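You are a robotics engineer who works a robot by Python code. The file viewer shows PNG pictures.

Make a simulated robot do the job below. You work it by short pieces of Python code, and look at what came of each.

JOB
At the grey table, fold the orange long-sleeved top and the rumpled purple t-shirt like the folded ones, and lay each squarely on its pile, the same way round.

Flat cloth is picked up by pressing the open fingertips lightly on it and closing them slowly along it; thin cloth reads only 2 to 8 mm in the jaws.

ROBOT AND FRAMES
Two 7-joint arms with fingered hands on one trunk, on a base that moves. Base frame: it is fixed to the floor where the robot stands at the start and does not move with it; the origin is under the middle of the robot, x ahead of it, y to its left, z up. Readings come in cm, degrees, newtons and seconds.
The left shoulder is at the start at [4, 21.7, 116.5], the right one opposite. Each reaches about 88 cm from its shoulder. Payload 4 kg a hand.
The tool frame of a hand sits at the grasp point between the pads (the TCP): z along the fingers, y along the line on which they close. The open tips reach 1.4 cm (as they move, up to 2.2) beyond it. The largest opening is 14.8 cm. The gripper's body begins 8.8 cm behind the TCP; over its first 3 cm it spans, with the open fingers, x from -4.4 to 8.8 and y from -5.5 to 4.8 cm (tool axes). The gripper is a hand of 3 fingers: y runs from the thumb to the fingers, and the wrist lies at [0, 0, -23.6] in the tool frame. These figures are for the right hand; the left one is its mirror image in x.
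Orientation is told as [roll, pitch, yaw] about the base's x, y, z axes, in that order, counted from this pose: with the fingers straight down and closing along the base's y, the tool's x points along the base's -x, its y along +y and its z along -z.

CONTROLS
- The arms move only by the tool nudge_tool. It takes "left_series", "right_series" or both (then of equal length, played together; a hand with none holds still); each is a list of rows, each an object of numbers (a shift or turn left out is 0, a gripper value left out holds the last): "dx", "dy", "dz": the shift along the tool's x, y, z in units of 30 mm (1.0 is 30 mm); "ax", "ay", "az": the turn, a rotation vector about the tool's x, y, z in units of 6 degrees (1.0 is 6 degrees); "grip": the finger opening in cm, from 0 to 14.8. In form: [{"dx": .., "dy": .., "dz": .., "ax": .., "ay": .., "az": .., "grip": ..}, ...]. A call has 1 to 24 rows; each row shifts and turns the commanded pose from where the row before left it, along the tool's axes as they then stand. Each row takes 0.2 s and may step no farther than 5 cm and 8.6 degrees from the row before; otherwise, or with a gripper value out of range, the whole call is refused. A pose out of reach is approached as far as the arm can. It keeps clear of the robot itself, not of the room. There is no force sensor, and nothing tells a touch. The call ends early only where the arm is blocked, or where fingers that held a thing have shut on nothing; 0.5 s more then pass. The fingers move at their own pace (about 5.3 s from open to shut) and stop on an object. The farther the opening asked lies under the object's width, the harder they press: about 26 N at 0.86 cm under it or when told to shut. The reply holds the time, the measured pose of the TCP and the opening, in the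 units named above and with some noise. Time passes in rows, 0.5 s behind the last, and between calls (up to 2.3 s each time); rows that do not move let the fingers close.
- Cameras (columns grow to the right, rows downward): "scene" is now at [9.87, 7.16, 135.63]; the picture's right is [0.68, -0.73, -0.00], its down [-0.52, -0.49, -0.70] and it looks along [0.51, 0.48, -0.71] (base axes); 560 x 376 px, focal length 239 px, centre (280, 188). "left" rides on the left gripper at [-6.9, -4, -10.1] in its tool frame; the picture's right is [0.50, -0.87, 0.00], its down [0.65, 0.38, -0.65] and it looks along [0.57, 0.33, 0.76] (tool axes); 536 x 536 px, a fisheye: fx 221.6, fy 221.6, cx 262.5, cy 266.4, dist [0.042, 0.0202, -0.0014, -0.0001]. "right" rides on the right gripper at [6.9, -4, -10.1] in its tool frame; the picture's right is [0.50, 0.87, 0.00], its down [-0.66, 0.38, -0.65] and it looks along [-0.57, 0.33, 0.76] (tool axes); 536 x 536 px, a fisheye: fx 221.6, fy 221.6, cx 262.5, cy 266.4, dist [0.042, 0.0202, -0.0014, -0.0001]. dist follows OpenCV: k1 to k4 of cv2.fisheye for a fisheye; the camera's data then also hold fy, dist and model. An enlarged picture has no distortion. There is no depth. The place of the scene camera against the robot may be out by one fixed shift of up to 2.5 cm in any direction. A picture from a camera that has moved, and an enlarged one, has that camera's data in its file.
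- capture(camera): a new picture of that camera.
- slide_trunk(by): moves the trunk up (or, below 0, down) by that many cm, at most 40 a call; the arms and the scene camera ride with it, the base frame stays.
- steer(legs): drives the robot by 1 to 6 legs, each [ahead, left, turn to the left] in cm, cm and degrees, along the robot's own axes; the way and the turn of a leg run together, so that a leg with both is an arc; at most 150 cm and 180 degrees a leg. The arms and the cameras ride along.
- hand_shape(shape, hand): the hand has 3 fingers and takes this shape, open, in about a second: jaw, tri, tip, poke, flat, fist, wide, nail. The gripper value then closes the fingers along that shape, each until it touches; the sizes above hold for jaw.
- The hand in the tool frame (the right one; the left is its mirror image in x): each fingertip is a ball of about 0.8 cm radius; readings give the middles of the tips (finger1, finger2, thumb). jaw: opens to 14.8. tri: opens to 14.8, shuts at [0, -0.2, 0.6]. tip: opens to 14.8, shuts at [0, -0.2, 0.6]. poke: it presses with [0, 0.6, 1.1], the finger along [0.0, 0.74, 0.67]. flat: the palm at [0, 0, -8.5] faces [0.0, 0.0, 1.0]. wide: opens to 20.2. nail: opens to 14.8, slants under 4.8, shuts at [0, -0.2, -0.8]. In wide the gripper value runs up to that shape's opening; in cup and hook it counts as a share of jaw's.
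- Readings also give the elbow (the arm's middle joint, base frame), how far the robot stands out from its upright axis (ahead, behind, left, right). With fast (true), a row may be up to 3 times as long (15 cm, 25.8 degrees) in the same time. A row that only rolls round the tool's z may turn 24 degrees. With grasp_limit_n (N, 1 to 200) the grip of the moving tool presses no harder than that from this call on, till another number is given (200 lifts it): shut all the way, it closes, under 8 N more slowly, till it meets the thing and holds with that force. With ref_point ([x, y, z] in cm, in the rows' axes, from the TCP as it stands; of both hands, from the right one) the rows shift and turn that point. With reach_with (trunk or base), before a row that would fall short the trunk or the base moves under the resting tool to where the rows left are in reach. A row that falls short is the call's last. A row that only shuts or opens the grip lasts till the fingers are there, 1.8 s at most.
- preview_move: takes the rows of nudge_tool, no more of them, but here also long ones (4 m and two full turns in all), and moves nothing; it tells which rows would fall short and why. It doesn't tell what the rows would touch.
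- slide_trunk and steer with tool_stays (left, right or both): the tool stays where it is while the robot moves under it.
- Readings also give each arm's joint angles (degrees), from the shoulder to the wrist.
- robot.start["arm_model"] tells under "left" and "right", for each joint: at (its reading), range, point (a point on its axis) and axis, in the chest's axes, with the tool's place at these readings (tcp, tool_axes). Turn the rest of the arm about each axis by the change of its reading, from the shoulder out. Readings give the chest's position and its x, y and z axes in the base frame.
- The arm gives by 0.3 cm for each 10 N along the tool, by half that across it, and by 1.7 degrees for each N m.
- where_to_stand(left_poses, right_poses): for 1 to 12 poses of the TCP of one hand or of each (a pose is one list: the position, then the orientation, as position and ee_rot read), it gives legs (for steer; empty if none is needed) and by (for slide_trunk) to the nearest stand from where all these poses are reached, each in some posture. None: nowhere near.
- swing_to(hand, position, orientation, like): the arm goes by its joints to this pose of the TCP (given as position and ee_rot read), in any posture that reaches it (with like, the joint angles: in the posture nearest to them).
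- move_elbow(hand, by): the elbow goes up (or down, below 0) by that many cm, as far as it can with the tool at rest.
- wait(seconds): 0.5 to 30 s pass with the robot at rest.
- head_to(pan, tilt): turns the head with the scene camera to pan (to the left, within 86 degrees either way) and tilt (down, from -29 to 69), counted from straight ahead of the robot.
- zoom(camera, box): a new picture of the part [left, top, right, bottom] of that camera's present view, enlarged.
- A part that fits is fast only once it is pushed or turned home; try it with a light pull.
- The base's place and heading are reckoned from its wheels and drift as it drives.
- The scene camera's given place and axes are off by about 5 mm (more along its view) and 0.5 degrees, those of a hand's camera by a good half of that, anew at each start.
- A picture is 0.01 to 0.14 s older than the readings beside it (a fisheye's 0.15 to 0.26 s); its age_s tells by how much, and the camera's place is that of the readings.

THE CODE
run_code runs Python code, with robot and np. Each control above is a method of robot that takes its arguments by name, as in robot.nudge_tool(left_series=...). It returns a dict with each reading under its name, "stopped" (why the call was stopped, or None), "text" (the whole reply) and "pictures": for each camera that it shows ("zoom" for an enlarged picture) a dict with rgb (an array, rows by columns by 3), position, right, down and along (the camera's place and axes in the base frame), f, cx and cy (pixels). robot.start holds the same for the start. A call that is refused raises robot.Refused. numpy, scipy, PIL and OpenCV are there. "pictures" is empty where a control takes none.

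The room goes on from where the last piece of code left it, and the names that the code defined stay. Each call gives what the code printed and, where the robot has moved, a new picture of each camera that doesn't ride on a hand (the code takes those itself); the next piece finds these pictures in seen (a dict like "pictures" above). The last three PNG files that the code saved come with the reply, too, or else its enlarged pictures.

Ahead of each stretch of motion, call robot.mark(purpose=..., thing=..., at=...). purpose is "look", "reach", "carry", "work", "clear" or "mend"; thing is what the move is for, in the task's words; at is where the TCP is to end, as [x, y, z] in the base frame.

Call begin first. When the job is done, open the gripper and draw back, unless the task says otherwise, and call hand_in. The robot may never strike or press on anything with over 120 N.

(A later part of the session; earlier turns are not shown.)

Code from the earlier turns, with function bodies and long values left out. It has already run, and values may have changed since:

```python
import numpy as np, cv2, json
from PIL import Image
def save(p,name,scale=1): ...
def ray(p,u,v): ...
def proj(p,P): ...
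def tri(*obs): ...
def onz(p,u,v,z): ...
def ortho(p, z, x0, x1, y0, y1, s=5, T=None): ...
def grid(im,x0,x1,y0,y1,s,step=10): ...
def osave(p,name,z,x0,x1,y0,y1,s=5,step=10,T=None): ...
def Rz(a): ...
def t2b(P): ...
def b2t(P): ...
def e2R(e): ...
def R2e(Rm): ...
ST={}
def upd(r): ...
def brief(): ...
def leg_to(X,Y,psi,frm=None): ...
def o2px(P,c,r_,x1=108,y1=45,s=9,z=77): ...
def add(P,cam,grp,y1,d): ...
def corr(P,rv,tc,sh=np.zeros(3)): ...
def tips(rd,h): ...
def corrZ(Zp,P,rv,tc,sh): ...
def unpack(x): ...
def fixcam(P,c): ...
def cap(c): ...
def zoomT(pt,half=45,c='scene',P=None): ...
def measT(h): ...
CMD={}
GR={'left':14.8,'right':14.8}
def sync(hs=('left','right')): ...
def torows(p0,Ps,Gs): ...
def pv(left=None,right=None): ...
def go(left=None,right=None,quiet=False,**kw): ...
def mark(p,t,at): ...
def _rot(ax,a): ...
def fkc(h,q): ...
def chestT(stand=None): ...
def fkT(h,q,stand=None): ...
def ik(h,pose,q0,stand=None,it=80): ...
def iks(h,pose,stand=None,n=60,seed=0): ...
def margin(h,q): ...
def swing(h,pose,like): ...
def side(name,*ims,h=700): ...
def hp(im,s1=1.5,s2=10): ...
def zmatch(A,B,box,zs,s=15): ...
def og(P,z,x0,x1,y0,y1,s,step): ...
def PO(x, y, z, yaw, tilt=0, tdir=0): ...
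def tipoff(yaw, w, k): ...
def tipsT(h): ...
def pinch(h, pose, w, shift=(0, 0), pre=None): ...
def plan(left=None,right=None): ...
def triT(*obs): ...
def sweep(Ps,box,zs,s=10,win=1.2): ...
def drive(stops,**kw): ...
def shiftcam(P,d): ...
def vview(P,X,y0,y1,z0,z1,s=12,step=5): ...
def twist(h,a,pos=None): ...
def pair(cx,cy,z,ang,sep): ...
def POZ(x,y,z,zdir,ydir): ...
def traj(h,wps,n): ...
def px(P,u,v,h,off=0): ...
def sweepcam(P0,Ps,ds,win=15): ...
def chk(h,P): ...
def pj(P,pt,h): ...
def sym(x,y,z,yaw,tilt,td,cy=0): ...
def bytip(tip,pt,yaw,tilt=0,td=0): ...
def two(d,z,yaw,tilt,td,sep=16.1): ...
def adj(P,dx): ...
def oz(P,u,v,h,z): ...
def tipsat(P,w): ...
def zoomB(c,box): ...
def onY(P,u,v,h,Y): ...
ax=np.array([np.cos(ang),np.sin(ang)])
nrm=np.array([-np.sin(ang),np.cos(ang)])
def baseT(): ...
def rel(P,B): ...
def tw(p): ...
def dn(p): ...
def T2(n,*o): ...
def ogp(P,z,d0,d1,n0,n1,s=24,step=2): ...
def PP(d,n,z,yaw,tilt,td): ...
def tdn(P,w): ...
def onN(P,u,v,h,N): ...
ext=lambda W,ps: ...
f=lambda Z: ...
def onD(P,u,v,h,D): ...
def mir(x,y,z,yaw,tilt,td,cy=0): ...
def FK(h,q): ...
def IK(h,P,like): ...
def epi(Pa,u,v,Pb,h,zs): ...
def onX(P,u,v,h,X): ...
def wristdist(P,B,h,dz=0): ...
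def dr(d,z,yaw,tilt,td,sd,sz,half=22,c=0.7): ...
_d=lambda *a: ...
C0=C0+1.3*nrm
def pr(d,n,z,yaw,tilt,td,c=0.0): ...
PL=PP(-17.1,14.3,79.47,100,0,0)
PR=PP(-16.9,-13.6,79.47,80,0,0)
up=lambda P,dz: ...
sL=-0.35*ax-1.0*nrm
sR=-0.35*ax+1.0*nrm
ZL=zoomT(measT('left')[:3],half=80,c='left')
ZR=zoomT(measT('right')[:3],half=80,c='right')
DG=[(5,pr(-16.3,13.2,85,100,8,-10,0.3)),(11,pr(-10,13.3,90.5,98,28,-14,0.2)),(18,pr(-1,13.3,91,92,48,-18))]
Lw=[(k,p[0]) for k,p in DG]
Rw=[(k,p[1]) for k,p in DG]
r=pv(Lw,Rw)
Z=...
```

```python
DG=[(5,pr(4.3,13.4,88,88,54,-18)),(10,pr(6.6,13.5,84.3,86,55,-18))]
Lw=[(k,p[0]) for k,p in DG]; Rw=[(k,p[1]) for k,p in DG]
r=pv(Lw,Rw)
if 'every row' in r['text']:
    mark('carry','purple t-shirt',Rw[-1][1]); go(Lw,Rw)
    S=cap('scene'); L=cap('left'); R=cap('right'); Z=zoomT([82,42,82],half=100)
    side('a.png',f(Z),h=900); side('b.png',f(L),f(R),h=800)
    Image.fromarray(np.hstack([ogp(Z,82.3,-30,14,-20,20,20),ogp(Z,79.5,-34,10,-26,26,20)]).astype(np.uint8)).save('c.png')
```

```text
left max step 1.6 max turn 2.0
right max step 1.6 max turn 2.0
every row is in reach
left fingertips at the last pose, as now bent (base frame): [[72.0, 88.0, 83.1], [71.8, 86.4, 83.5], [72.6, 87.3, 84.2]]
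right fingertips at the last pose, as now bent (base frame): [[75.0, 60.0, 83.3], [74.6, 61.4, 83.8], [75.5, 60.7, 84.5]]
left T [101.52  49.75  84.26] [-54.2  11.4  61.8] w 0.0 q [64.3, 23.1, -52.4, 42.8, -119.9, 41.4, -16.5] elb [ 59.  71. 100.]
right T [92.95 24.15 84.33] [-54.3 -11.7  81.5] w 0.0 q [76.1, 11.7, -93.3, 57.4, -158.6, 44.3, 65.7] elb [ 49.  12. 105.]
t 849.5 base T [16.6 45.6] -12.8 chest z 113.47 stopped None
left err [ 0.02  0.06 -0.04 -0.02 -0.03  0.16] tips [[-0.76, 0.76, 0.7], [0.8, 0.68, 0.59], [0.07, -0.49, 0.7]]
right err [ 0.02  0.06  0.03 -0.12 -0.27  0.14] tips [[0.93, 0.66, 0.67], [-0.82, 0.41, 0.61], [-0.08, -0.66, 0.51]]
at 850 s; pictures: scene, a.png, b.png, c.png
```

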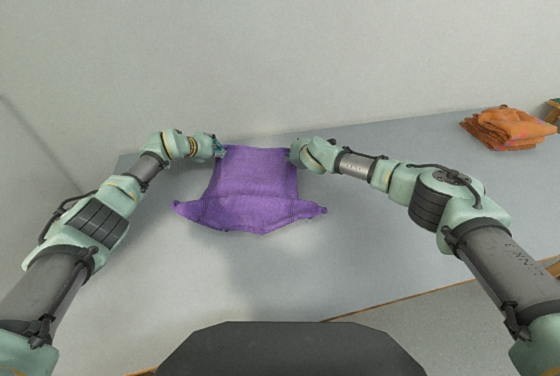

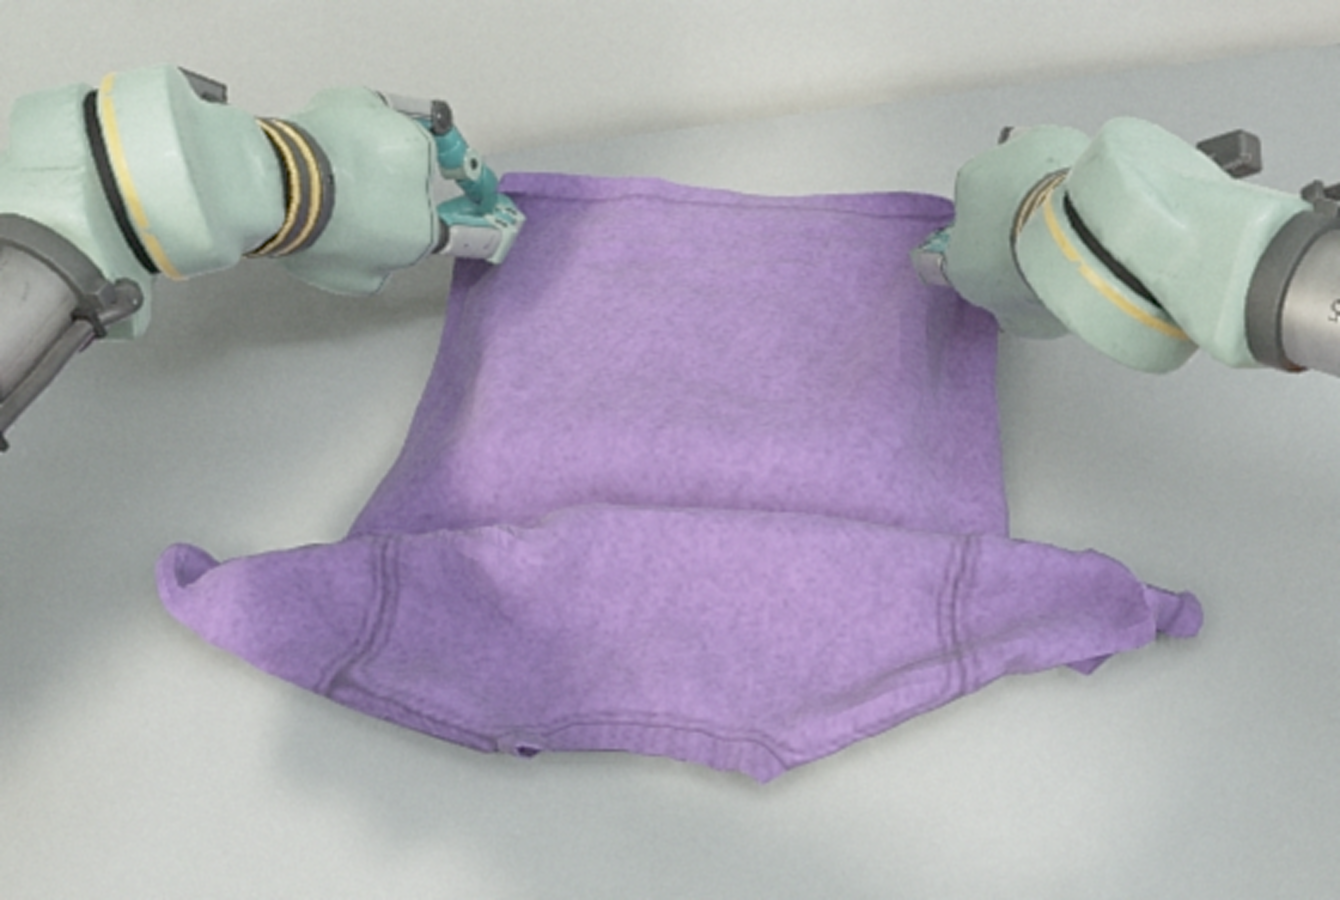

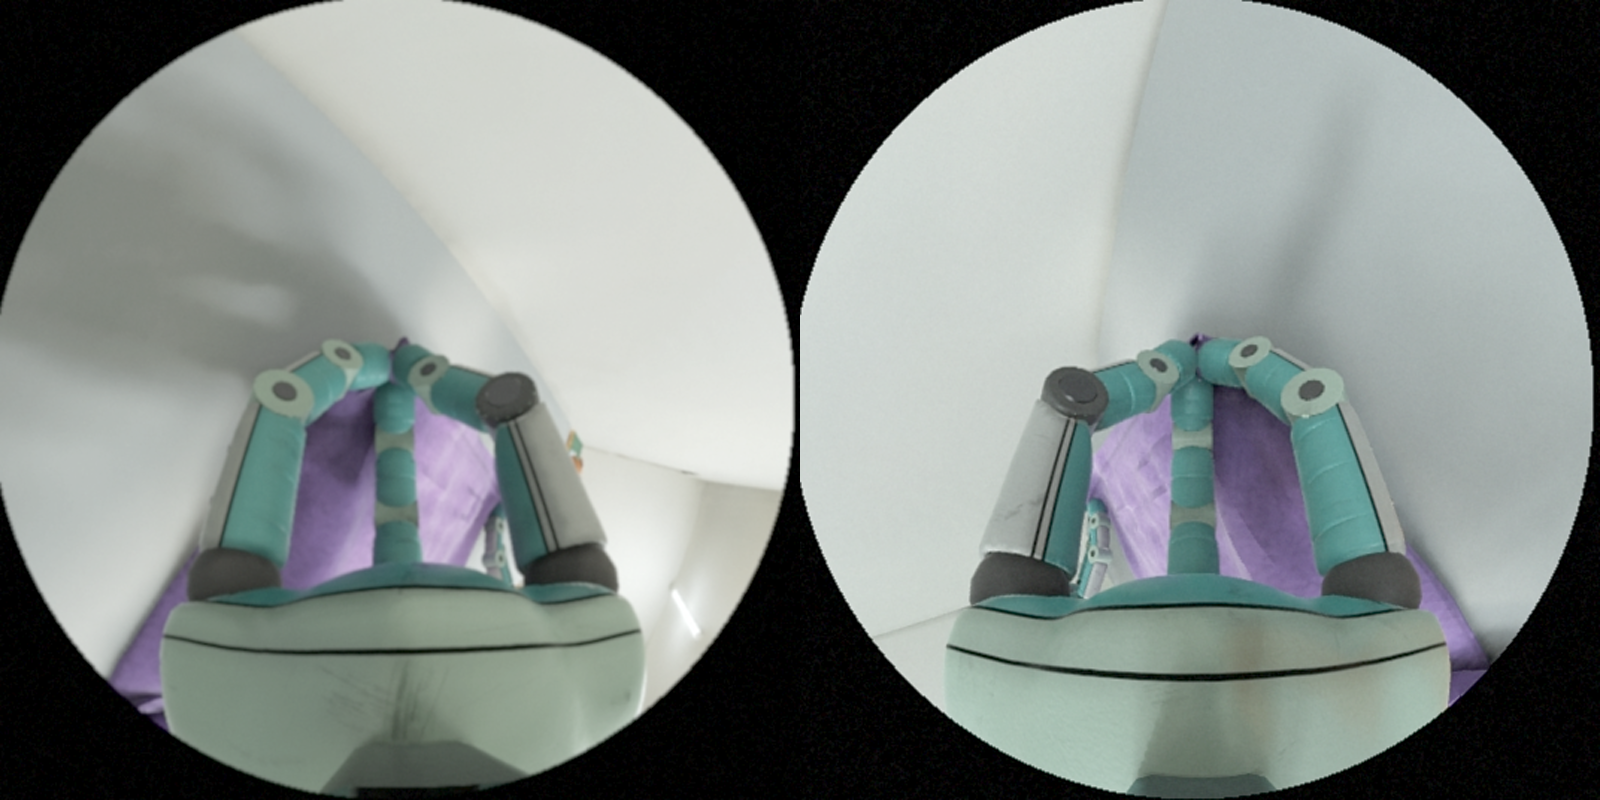

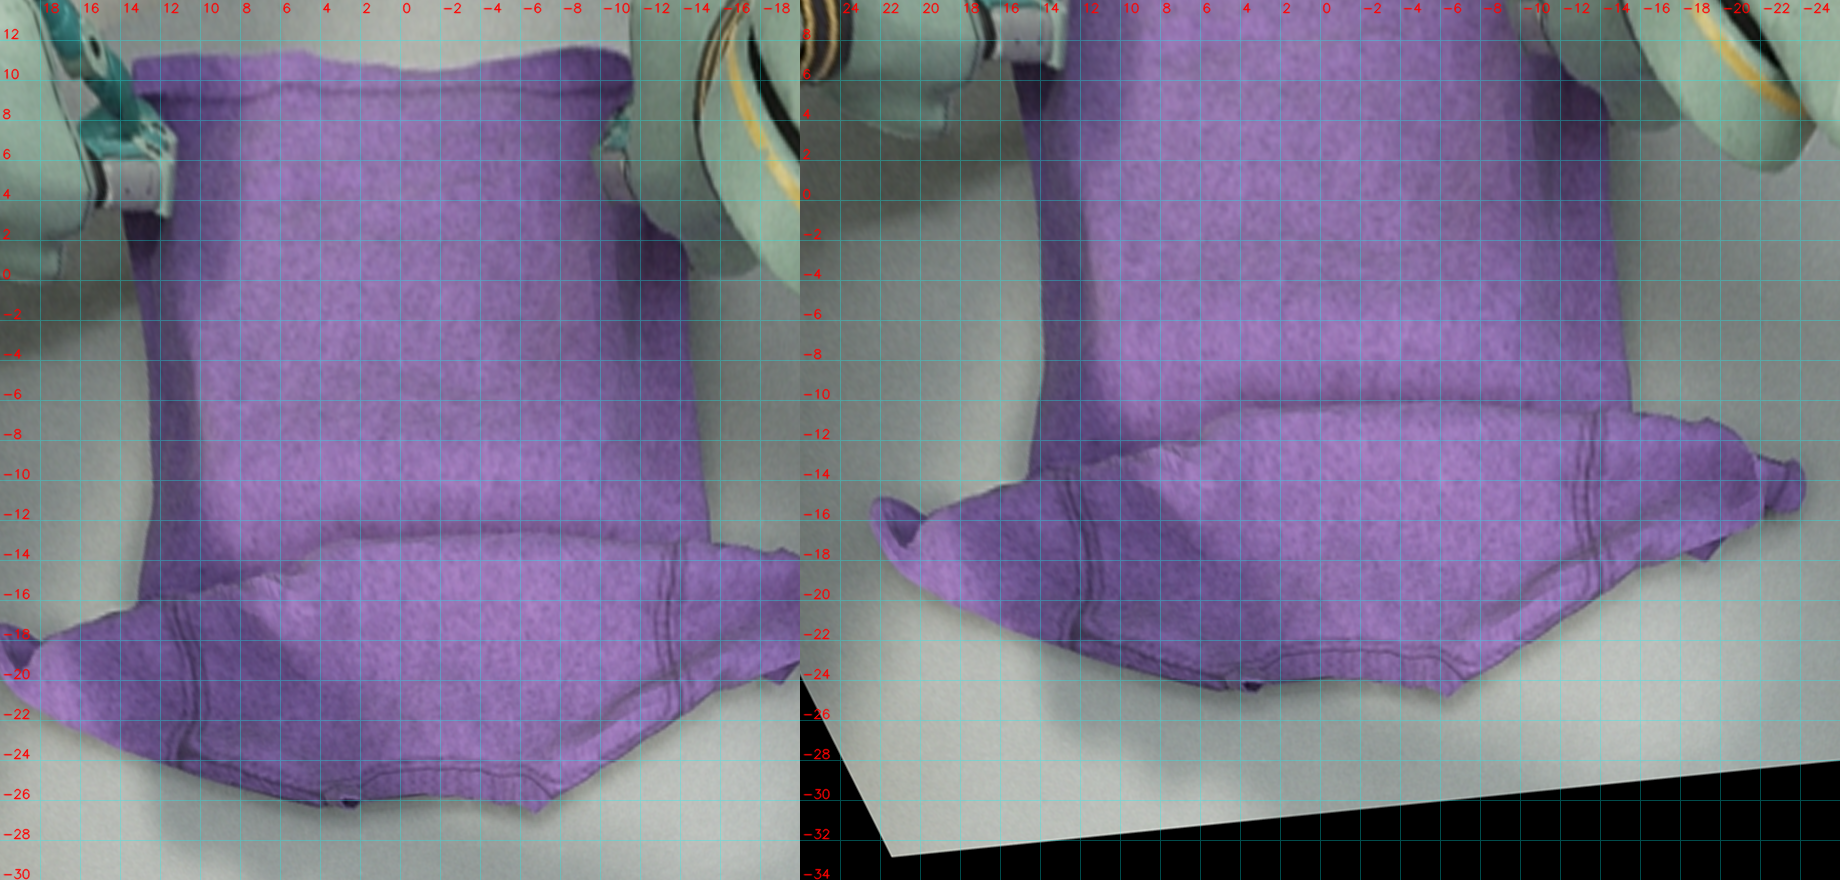

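```python
A1=pr(6.4,11.6,86.8,84,55,-18); A2=pr(5.9,8.6,88.3,80,55,-20)
Lw=[(4,A1[0]),(8,A2[0]),(12,PP(5.0,4.8,87.4,74,55,-24)),(16,PP(4.4,2.4,85.1,68,55,-26))]
Rw=[(4,A1[1]),(8,PP(6.0,-9.6,88.0,100,55,20)),(16,PP(6.0,-9.6,88.0,100,55,20))]
r=pv(Lw,Rw)
if 'every row' in r['text']:
    mark('work','purple t-shirt hem corners',Lw[-1][1]); go(Lw,Rw)
    S=cap('scene'); L=cap('left'); R=cap('right'); Z=zoomT([85,41,83],half=85)
    side('a.png',f(Z),h=900); side('b.png',f(L),f(R),h=800)
```

```text
left max step 1.1 max turn 1.8
right max step 1.0 max turn 1.2
every row is in reach
left fingertips at the last pose, as now bent (base frame): [[71.1, 76.8, 84.0], [70.6, 75.3, 84.2], [71.6, 75.9, 85.1]]
right fingertips at the last pose, as now bent (base frame): [[74.0, 63.8, 87.0], [73.5, 65.2, 87.4], [74.4, 64.6, 88.2]]
left T [95.89 39.99 85.15] [-55.1   3.4  48.1] w 0.0 q [62.8, 21.8, -57.5, 58.0, -129.7, 44.3, -12.9] elb [59. 70. 99.]
right T [93.63 27.96 87.99] [-54.6  -8.2  85.7] w 0.0 q [81.2, 8.3, -96.7, 57.6, -153.6, 46.4, 60.9] elb [ 50.  13. 108.]
t 853.3 base T [16.7 45.7] -12.8 chest z 113.45 stopped None
left err [-0.01  0.12  0.05 -0.17  0.12  0.3 ] tips [[-0.76, 0.76, 0.7], [0.8, 0.68, 0.59], [0.07, -0.49, 0.7]]
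right err [ 0.02 -0.01 -0.01 -0.01 -0.02 -0.02] tips [[0.93, 0.66, 0.67], [-0.82, 0.41, 0.61], [-0.08, -0.66, 0.51]]
at 854 s; pictures: scene, a.png, b.png
```

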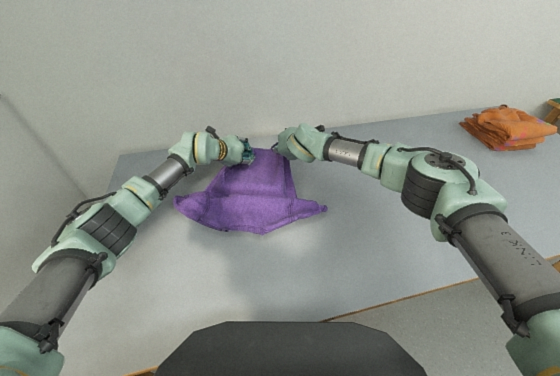

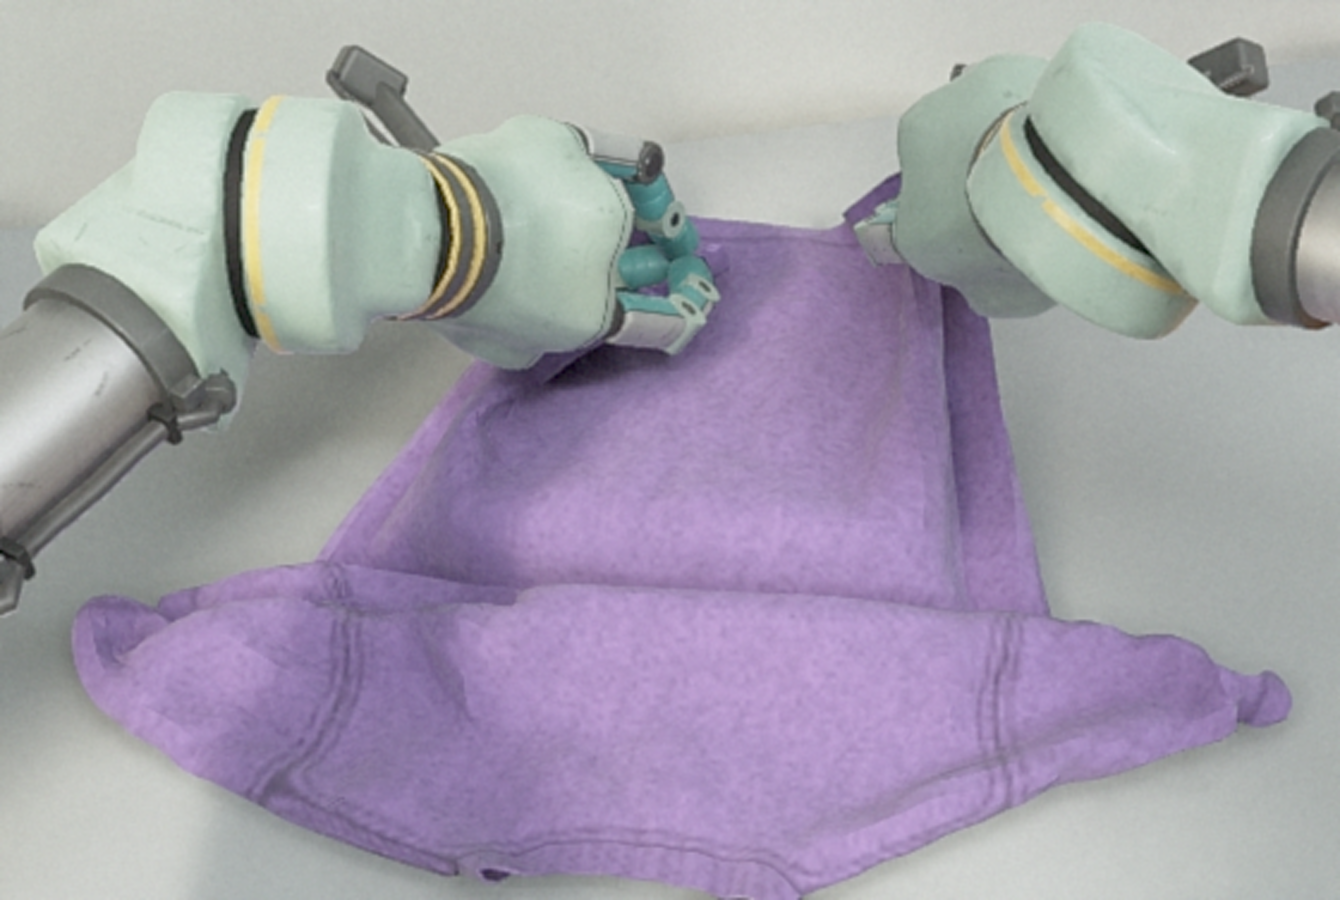

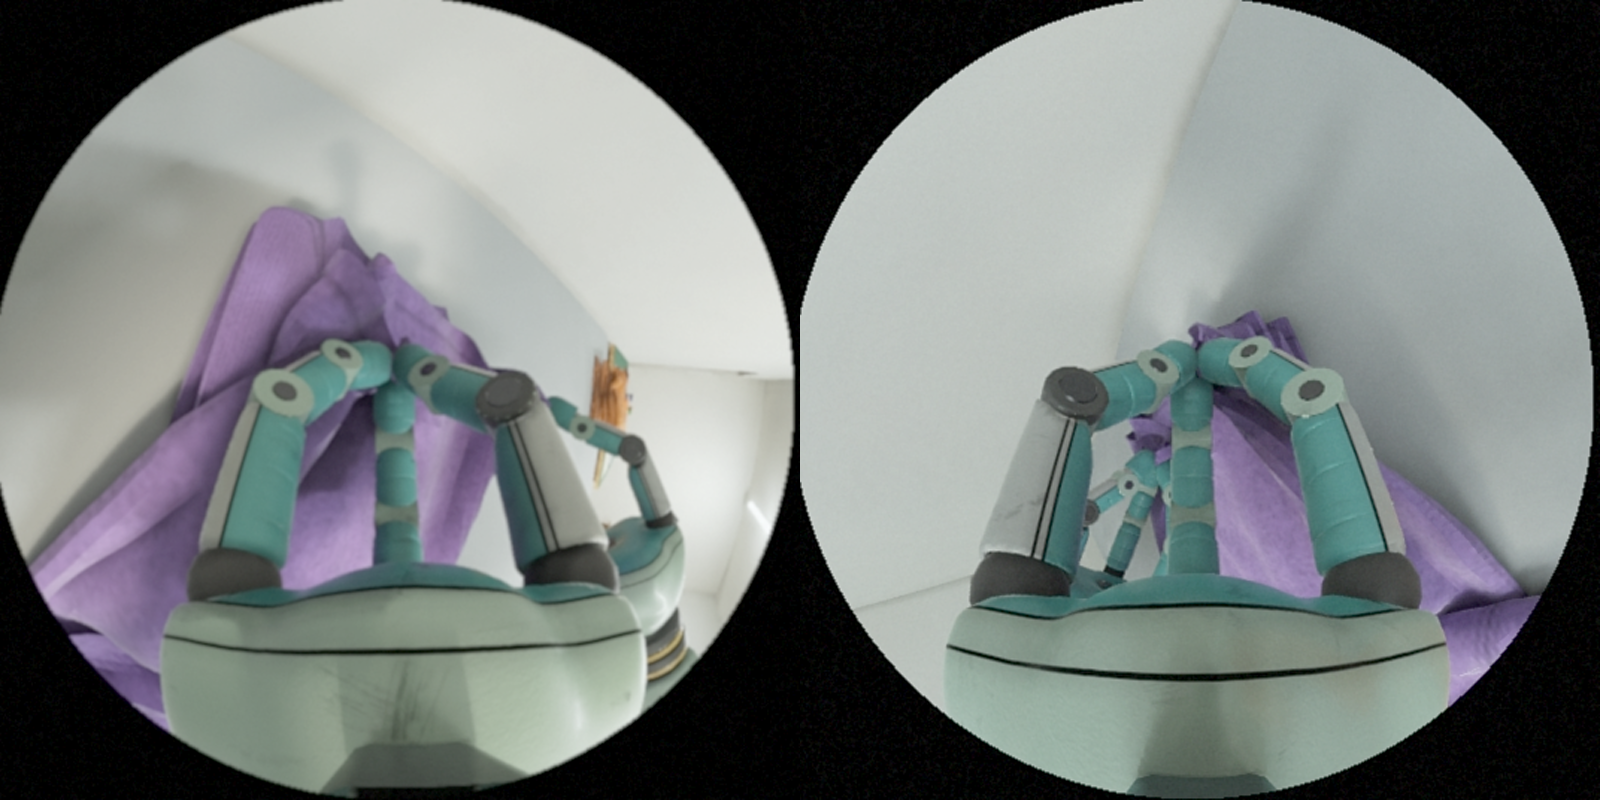

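```python
ZL=zoomB('left',[90,100,330,340]); side('a.png',f(ZL),h=900)
Image.fromarray(np.hstack([ogp(L,82.6,-16,14,-12,18,28),ogp(Z,82.6,-16,14,-18,18,28)]).astype(np.uint8)).save('c.png')
print(dn(b2t(L['position'])),dn(b2t(R['position'])),dn(b2t(Z['position'])))
```

```text
[ 1.7 11.8 93.7] [  2.  -19.2  96. ] [-60.2 -14.3 134.3]
at 854 s; pictures: a.png, c.png
```

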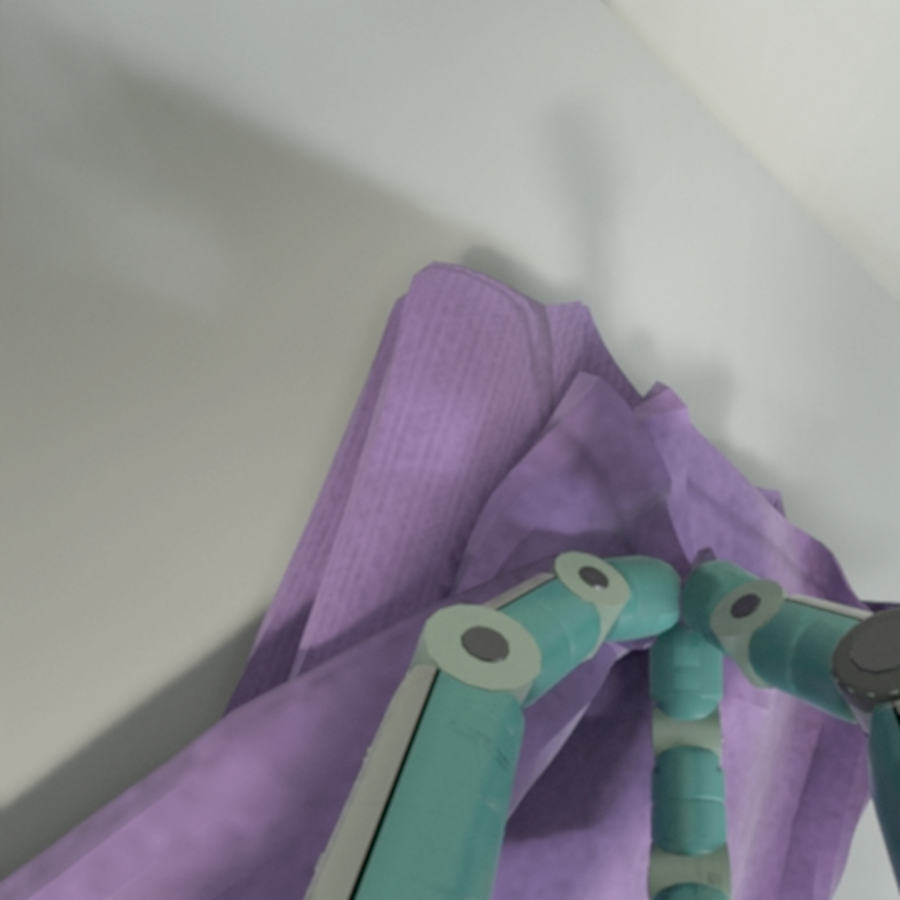

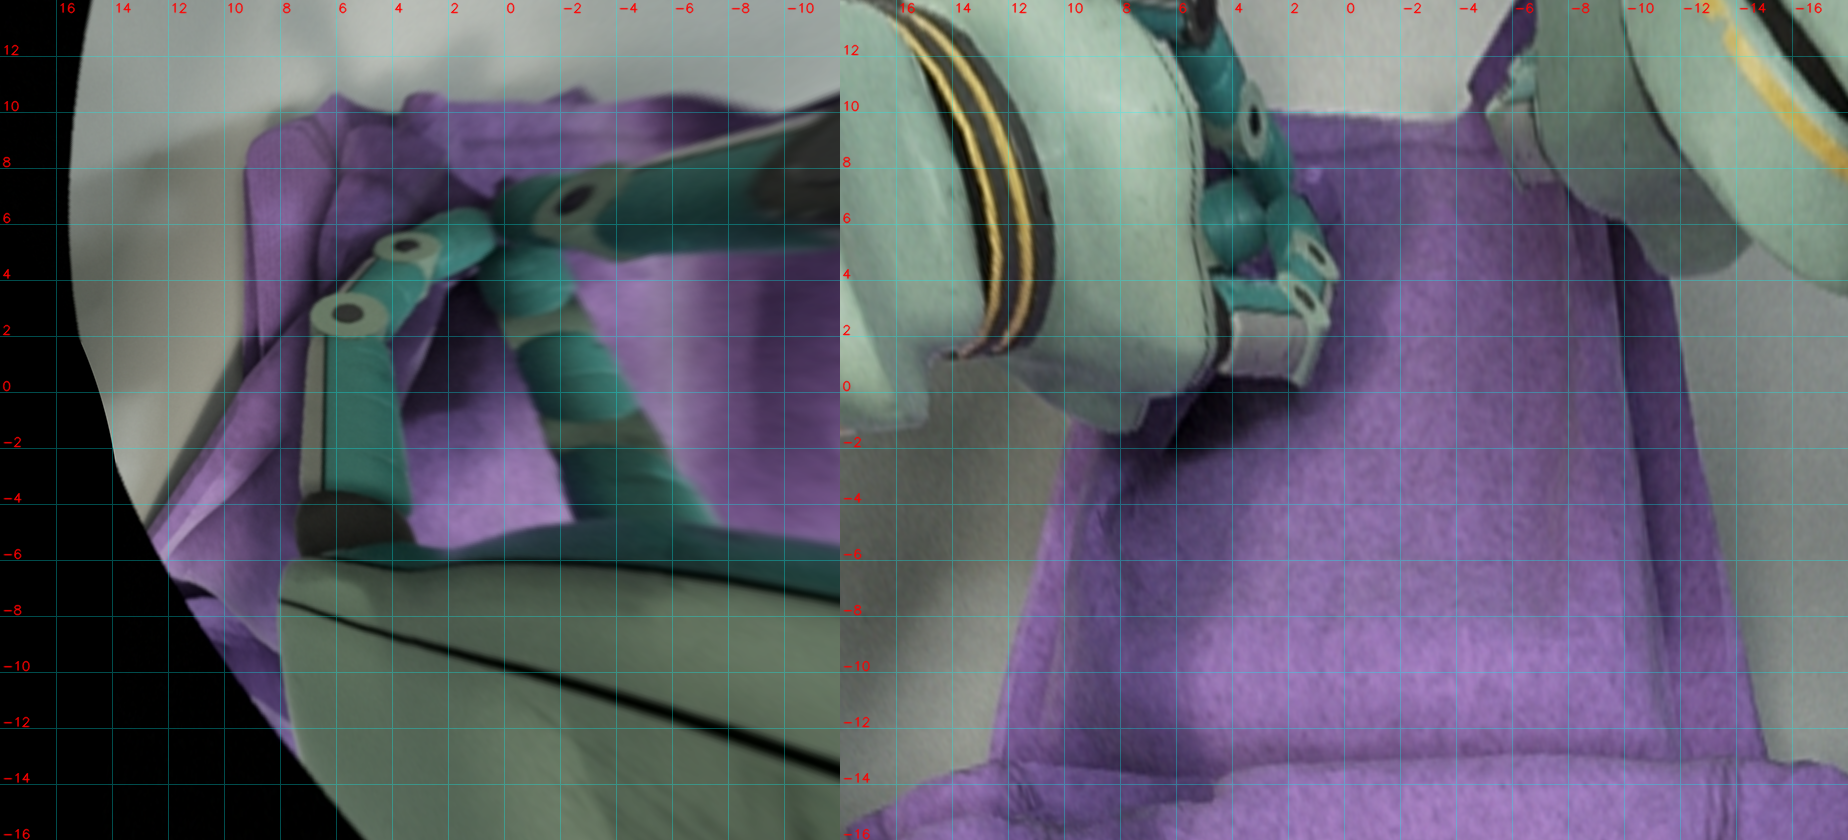

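```python
l0=PP(4.7,2.6,84.9,68,55,-26)
Lw=[(1,l0,2.6),(6,PP(4.7,2.3,85.1,68,55,-26),2.6),(10,PP(3.2,2.8,89.8,68,55,-26),2.6),(17,PP(-4,15,94,80,42,-26),3.0),(22,PP(-11,22,93.5,90,25,-30),3.2)]
r0=list(CMD['right'])
Rw=[(11,r0),(15,PP(5.7,-6.0,87.8,106,55,23)),(20,PP(5.2,-3.2,85.2,112,55,26)),(22,PP(5.2,-3.2,85.2,112,55,26))]
r=pv(Lw,Rw)
if 'every row' in r['text']:
    mark('work','purple t-shirt hem corners',Rw[-1][1]); go(Lw,Rw)
    S=cap('scene'); L=cap('left'); R=cap('right'); Z=zoomT([85,41,83],half=85); ZL=zoomT([90,40,83],half=80,c='left')
    side('a.png',f(Z),h=900); side('b.png',f(ZL),f(R),h=800)
```

```text
left max step 2.6 max turn 5.2
right max step 1.2 max turn 1.8
every row is in reach
left fingertips at the last pose, as now bent (base frame): [[52.9, 94.5, 92.4], [53.0, 93.0, 92.8], [54.1, 93.9, 93.0]]
right fingertips at the last pose, as now bent (base frame): [[72.7, 70.1, 84.3], [72.0, 71.5, 84.6], [72.9, 71.0, 85.4]]
left T [87.53 63.37 93.44] [-21.9  12.   69.1] w 3.13 q [80.2, 48.0, -68.4, 74.3, -123.3, 92.3, -9.2] elb [ 57.  85. 110.]
right T [94.96 34.3  85.26] [-55.1  -3.5  94.9] w 0.0 q [78.2, -0.8, -97.2, 44.8, -146.9, 37.2, 49.7] elb [ 51.  19. 106.]
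t 859.6 base T [16.6 45.6] -12.8 chest z 113.45 stopped None
left err [ 0.02  0.03 -0.06  0.09 -0.2  -0.02] tips [[-2.02, 1.13, 0.55], [2.02, 1.18, 0.57], [0.02, -2.36, 0.6]]
right err [ 0.08 -0.    0.06 -0.17 -0.22 -0.3 ] tips [[0.93, 0.66, 0.67], [-0.8, 0.29, 0.62], [-0.08, -0.66, 0.51]]
at 860 s; pictures: scene, a.png, b.png
```

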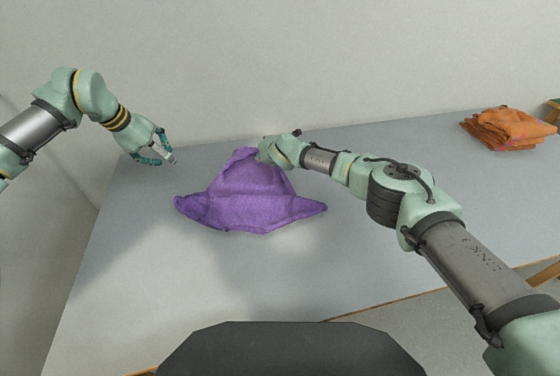

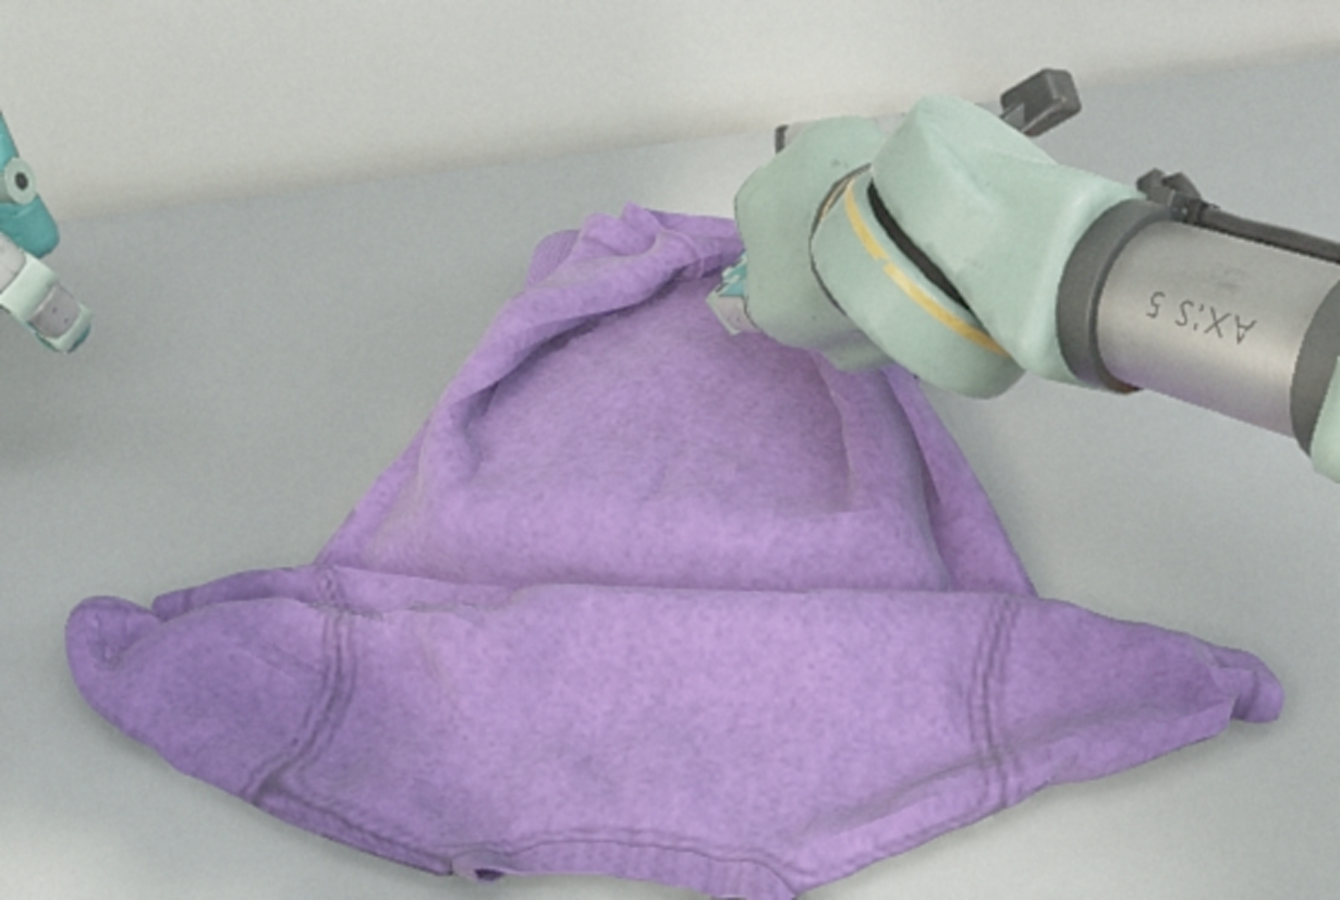

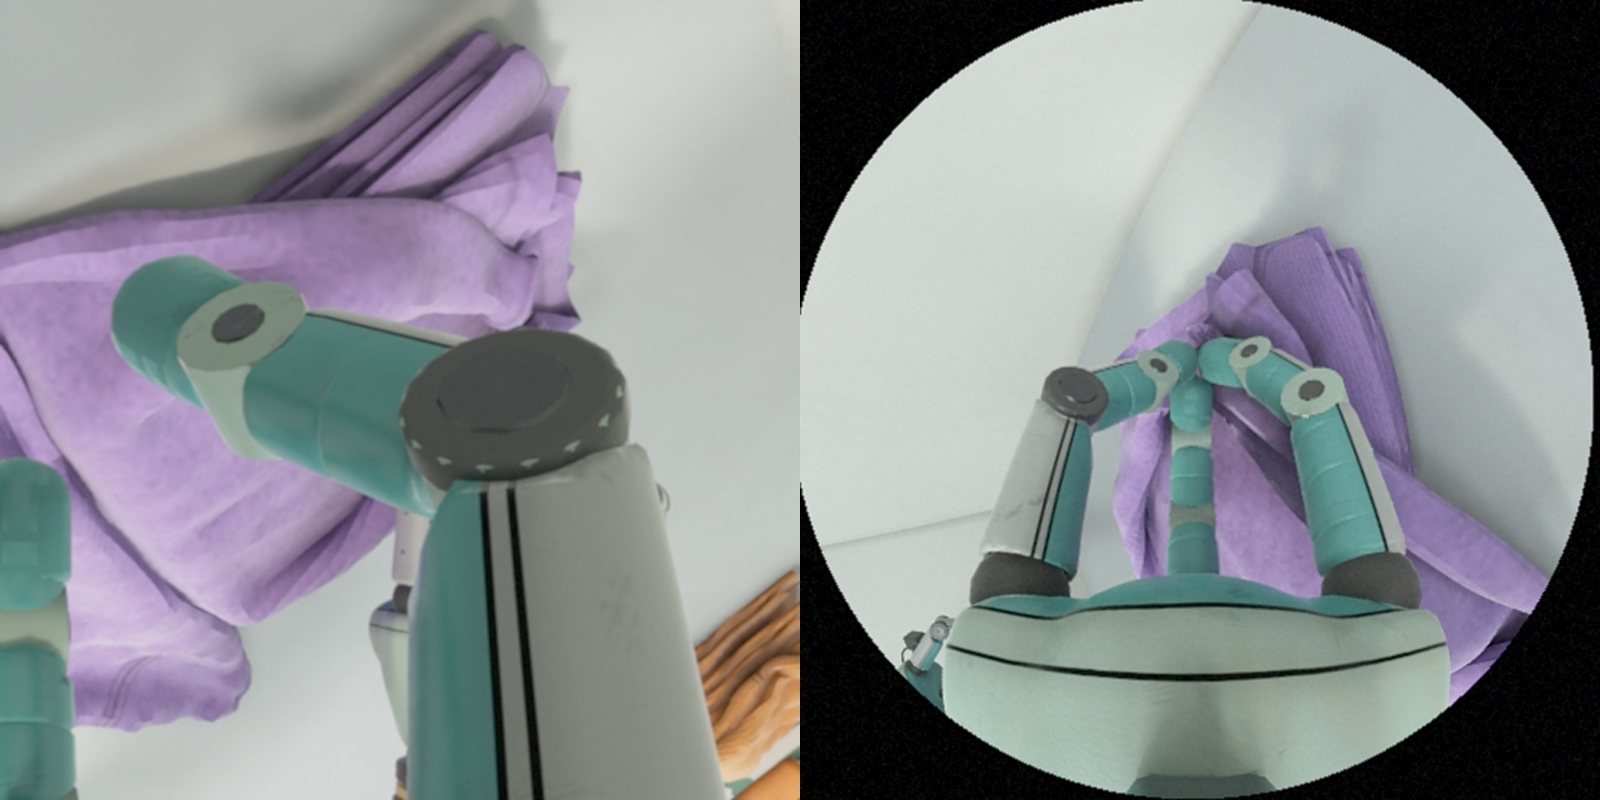

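```python
ZR=zoomB('right',[200,110,460,370]); Zs=zoomT([94,42,84],half=40)
side('a.png',f(Zs),f(ZR),h=750)
Image.fromarray(np.hstack([ogp(ZL,83,-14,14,-8,16,26),ogp(Z,83,-14,14,-14,14,26),ogp(R,83,-14,14,-16,6,26)]).astype(np.uint8)).save('c.png')
print(dn(b2t(ZL['position'])),dn(b2t(R['position'])))
```

```text
[-10.9  31.1 102.7] [  2.4 -12.7  93.8]
at 860 s; pictures: a.png, c.png
```

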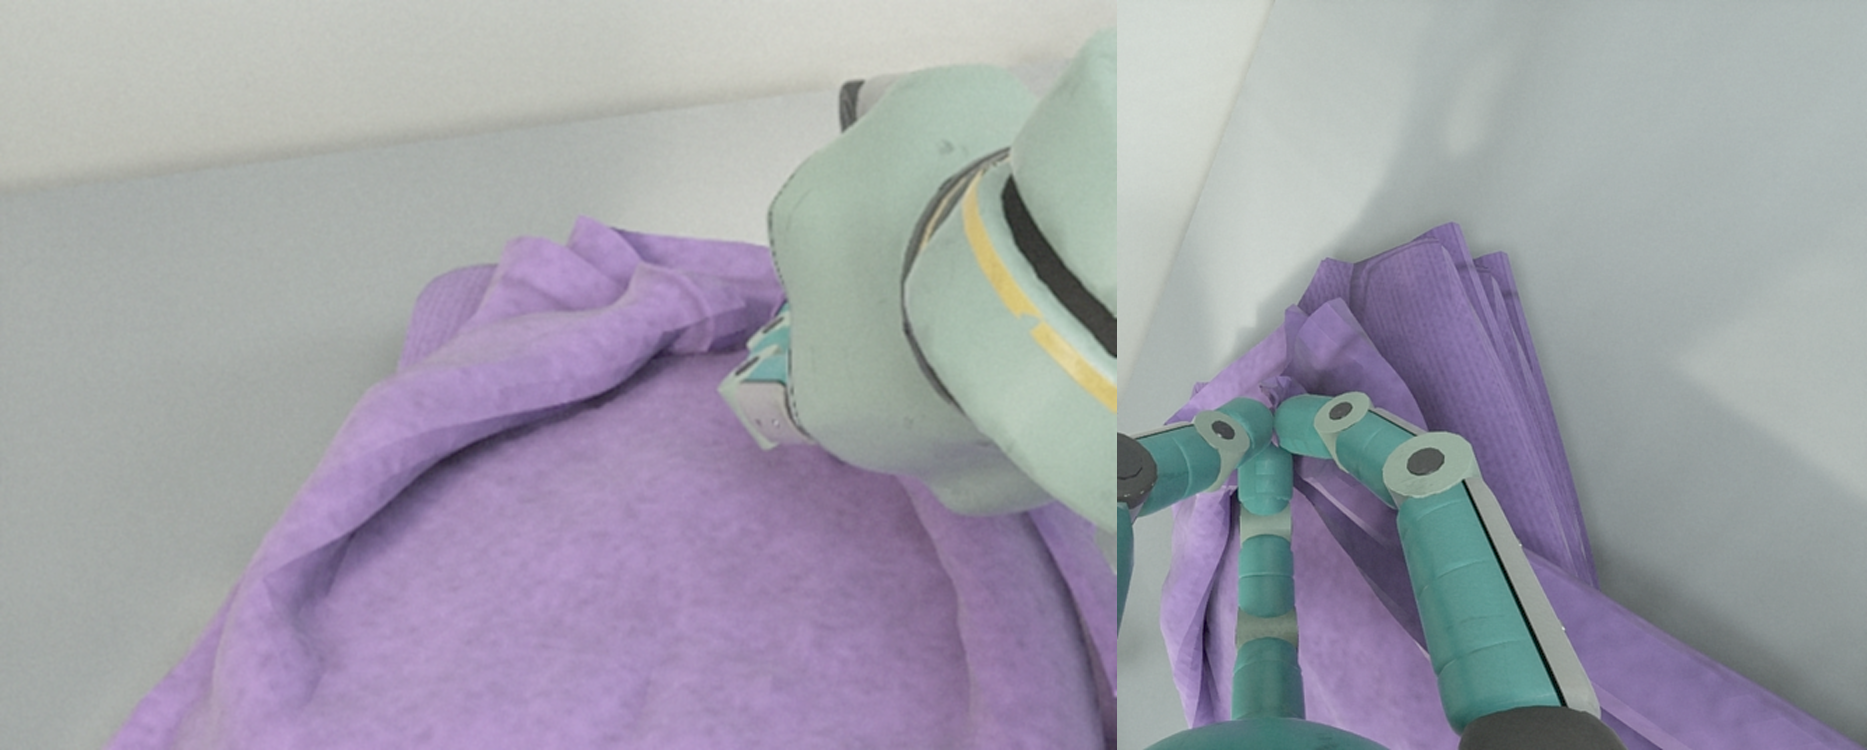

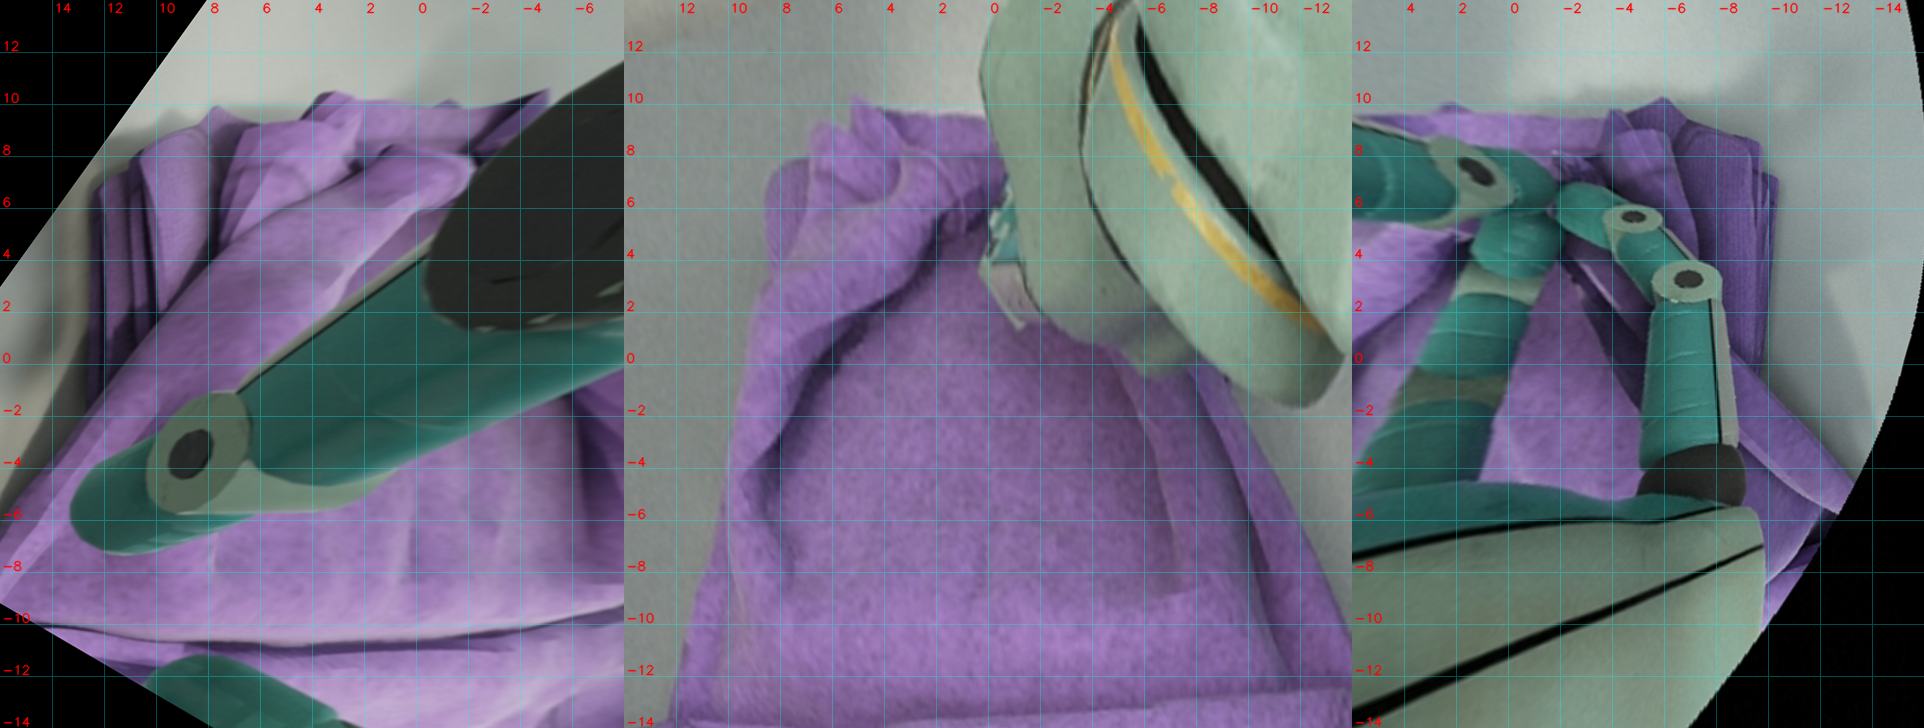

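```python
r0=PP(5.2,-3.4,85.0,112,55,26)
Rw=[(1,r0,2.6),(6,PP(5.2,-3.2,85.2,112,55,26),2.6),(10,PP(3.7,-3.6,89.8,112,55,26),2.6),(17,PP(-5,-15,93.5,100,40,26),3.0),(24,PP(-17,-24,90,85,8,30),3.2)]
l0=list(CMD['left'])
Lw=[(14,l0),(24,PP(-19,23.5,90,95,8,-30),3.2)]
r=pv(Lw,Rw)
if 'every row' in r['text']:
    mark('reach','purple t-shirt sleeves',Rw[-1][1]); go(Lw,Rw)
    S=cap('scene'); L=cap('left'); R=cap('right'); Z=zoomT([80,42.5,82],half=100)
    side('a.png',f(Z),h=900); side('b.png',f(L),f(R),h=800)
```

```text
left max step 1.3 max turn 2.6
right max step 2.9 max turn 6.8
every row is in reach
left fingertips at the last pose, as now bent (base frame): [[43.8, 96.4, 89.1], [44.5, 92.3, 89.4], [47.6, 95.0, 89.6]]
right fingertips at the last pose, as now bent (base frame): [[51.7, 46.8, 89.1], [51.9, 48.4, 89.4], [53.0, 47.6, 89.4]]
left T [80.37 67.32 89.96] [-6.8  4.6 76.2] w 3.13 q [83.0, 52.0, -77.9, 83.4, -128.3, 106.1, -3.5] elb [ 55.  87. 111.]
right T [67.23 21.66 89.98] [-6.7 -4.6 67. ] w 3.23 q [98.1, 30.0, -102.0, 96.2, -115.9, 89.5, 50.1] elb [ 44.   1. 118.]
t 865.7 base T [16.6 45.6] -12.8 chest z 113.37 stopped None
left err [-0.03  0.02 -0.04 -0.23  0.02 -0.04] tips [[-2.02, 1.13, 0.55], [2.02, 1.18, 0.57], [0.02, -2.36, 0.6]]
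right err [ 0.    0.04 -0.02 -0.13 -0.02  0.24] tips [[2.01, 1.23, 0.6], [-2.11, 1.13, 0.61], [-0.03, -2.41, 0.59]]
at 866 s; pictures: scene, a.png, b.png
```

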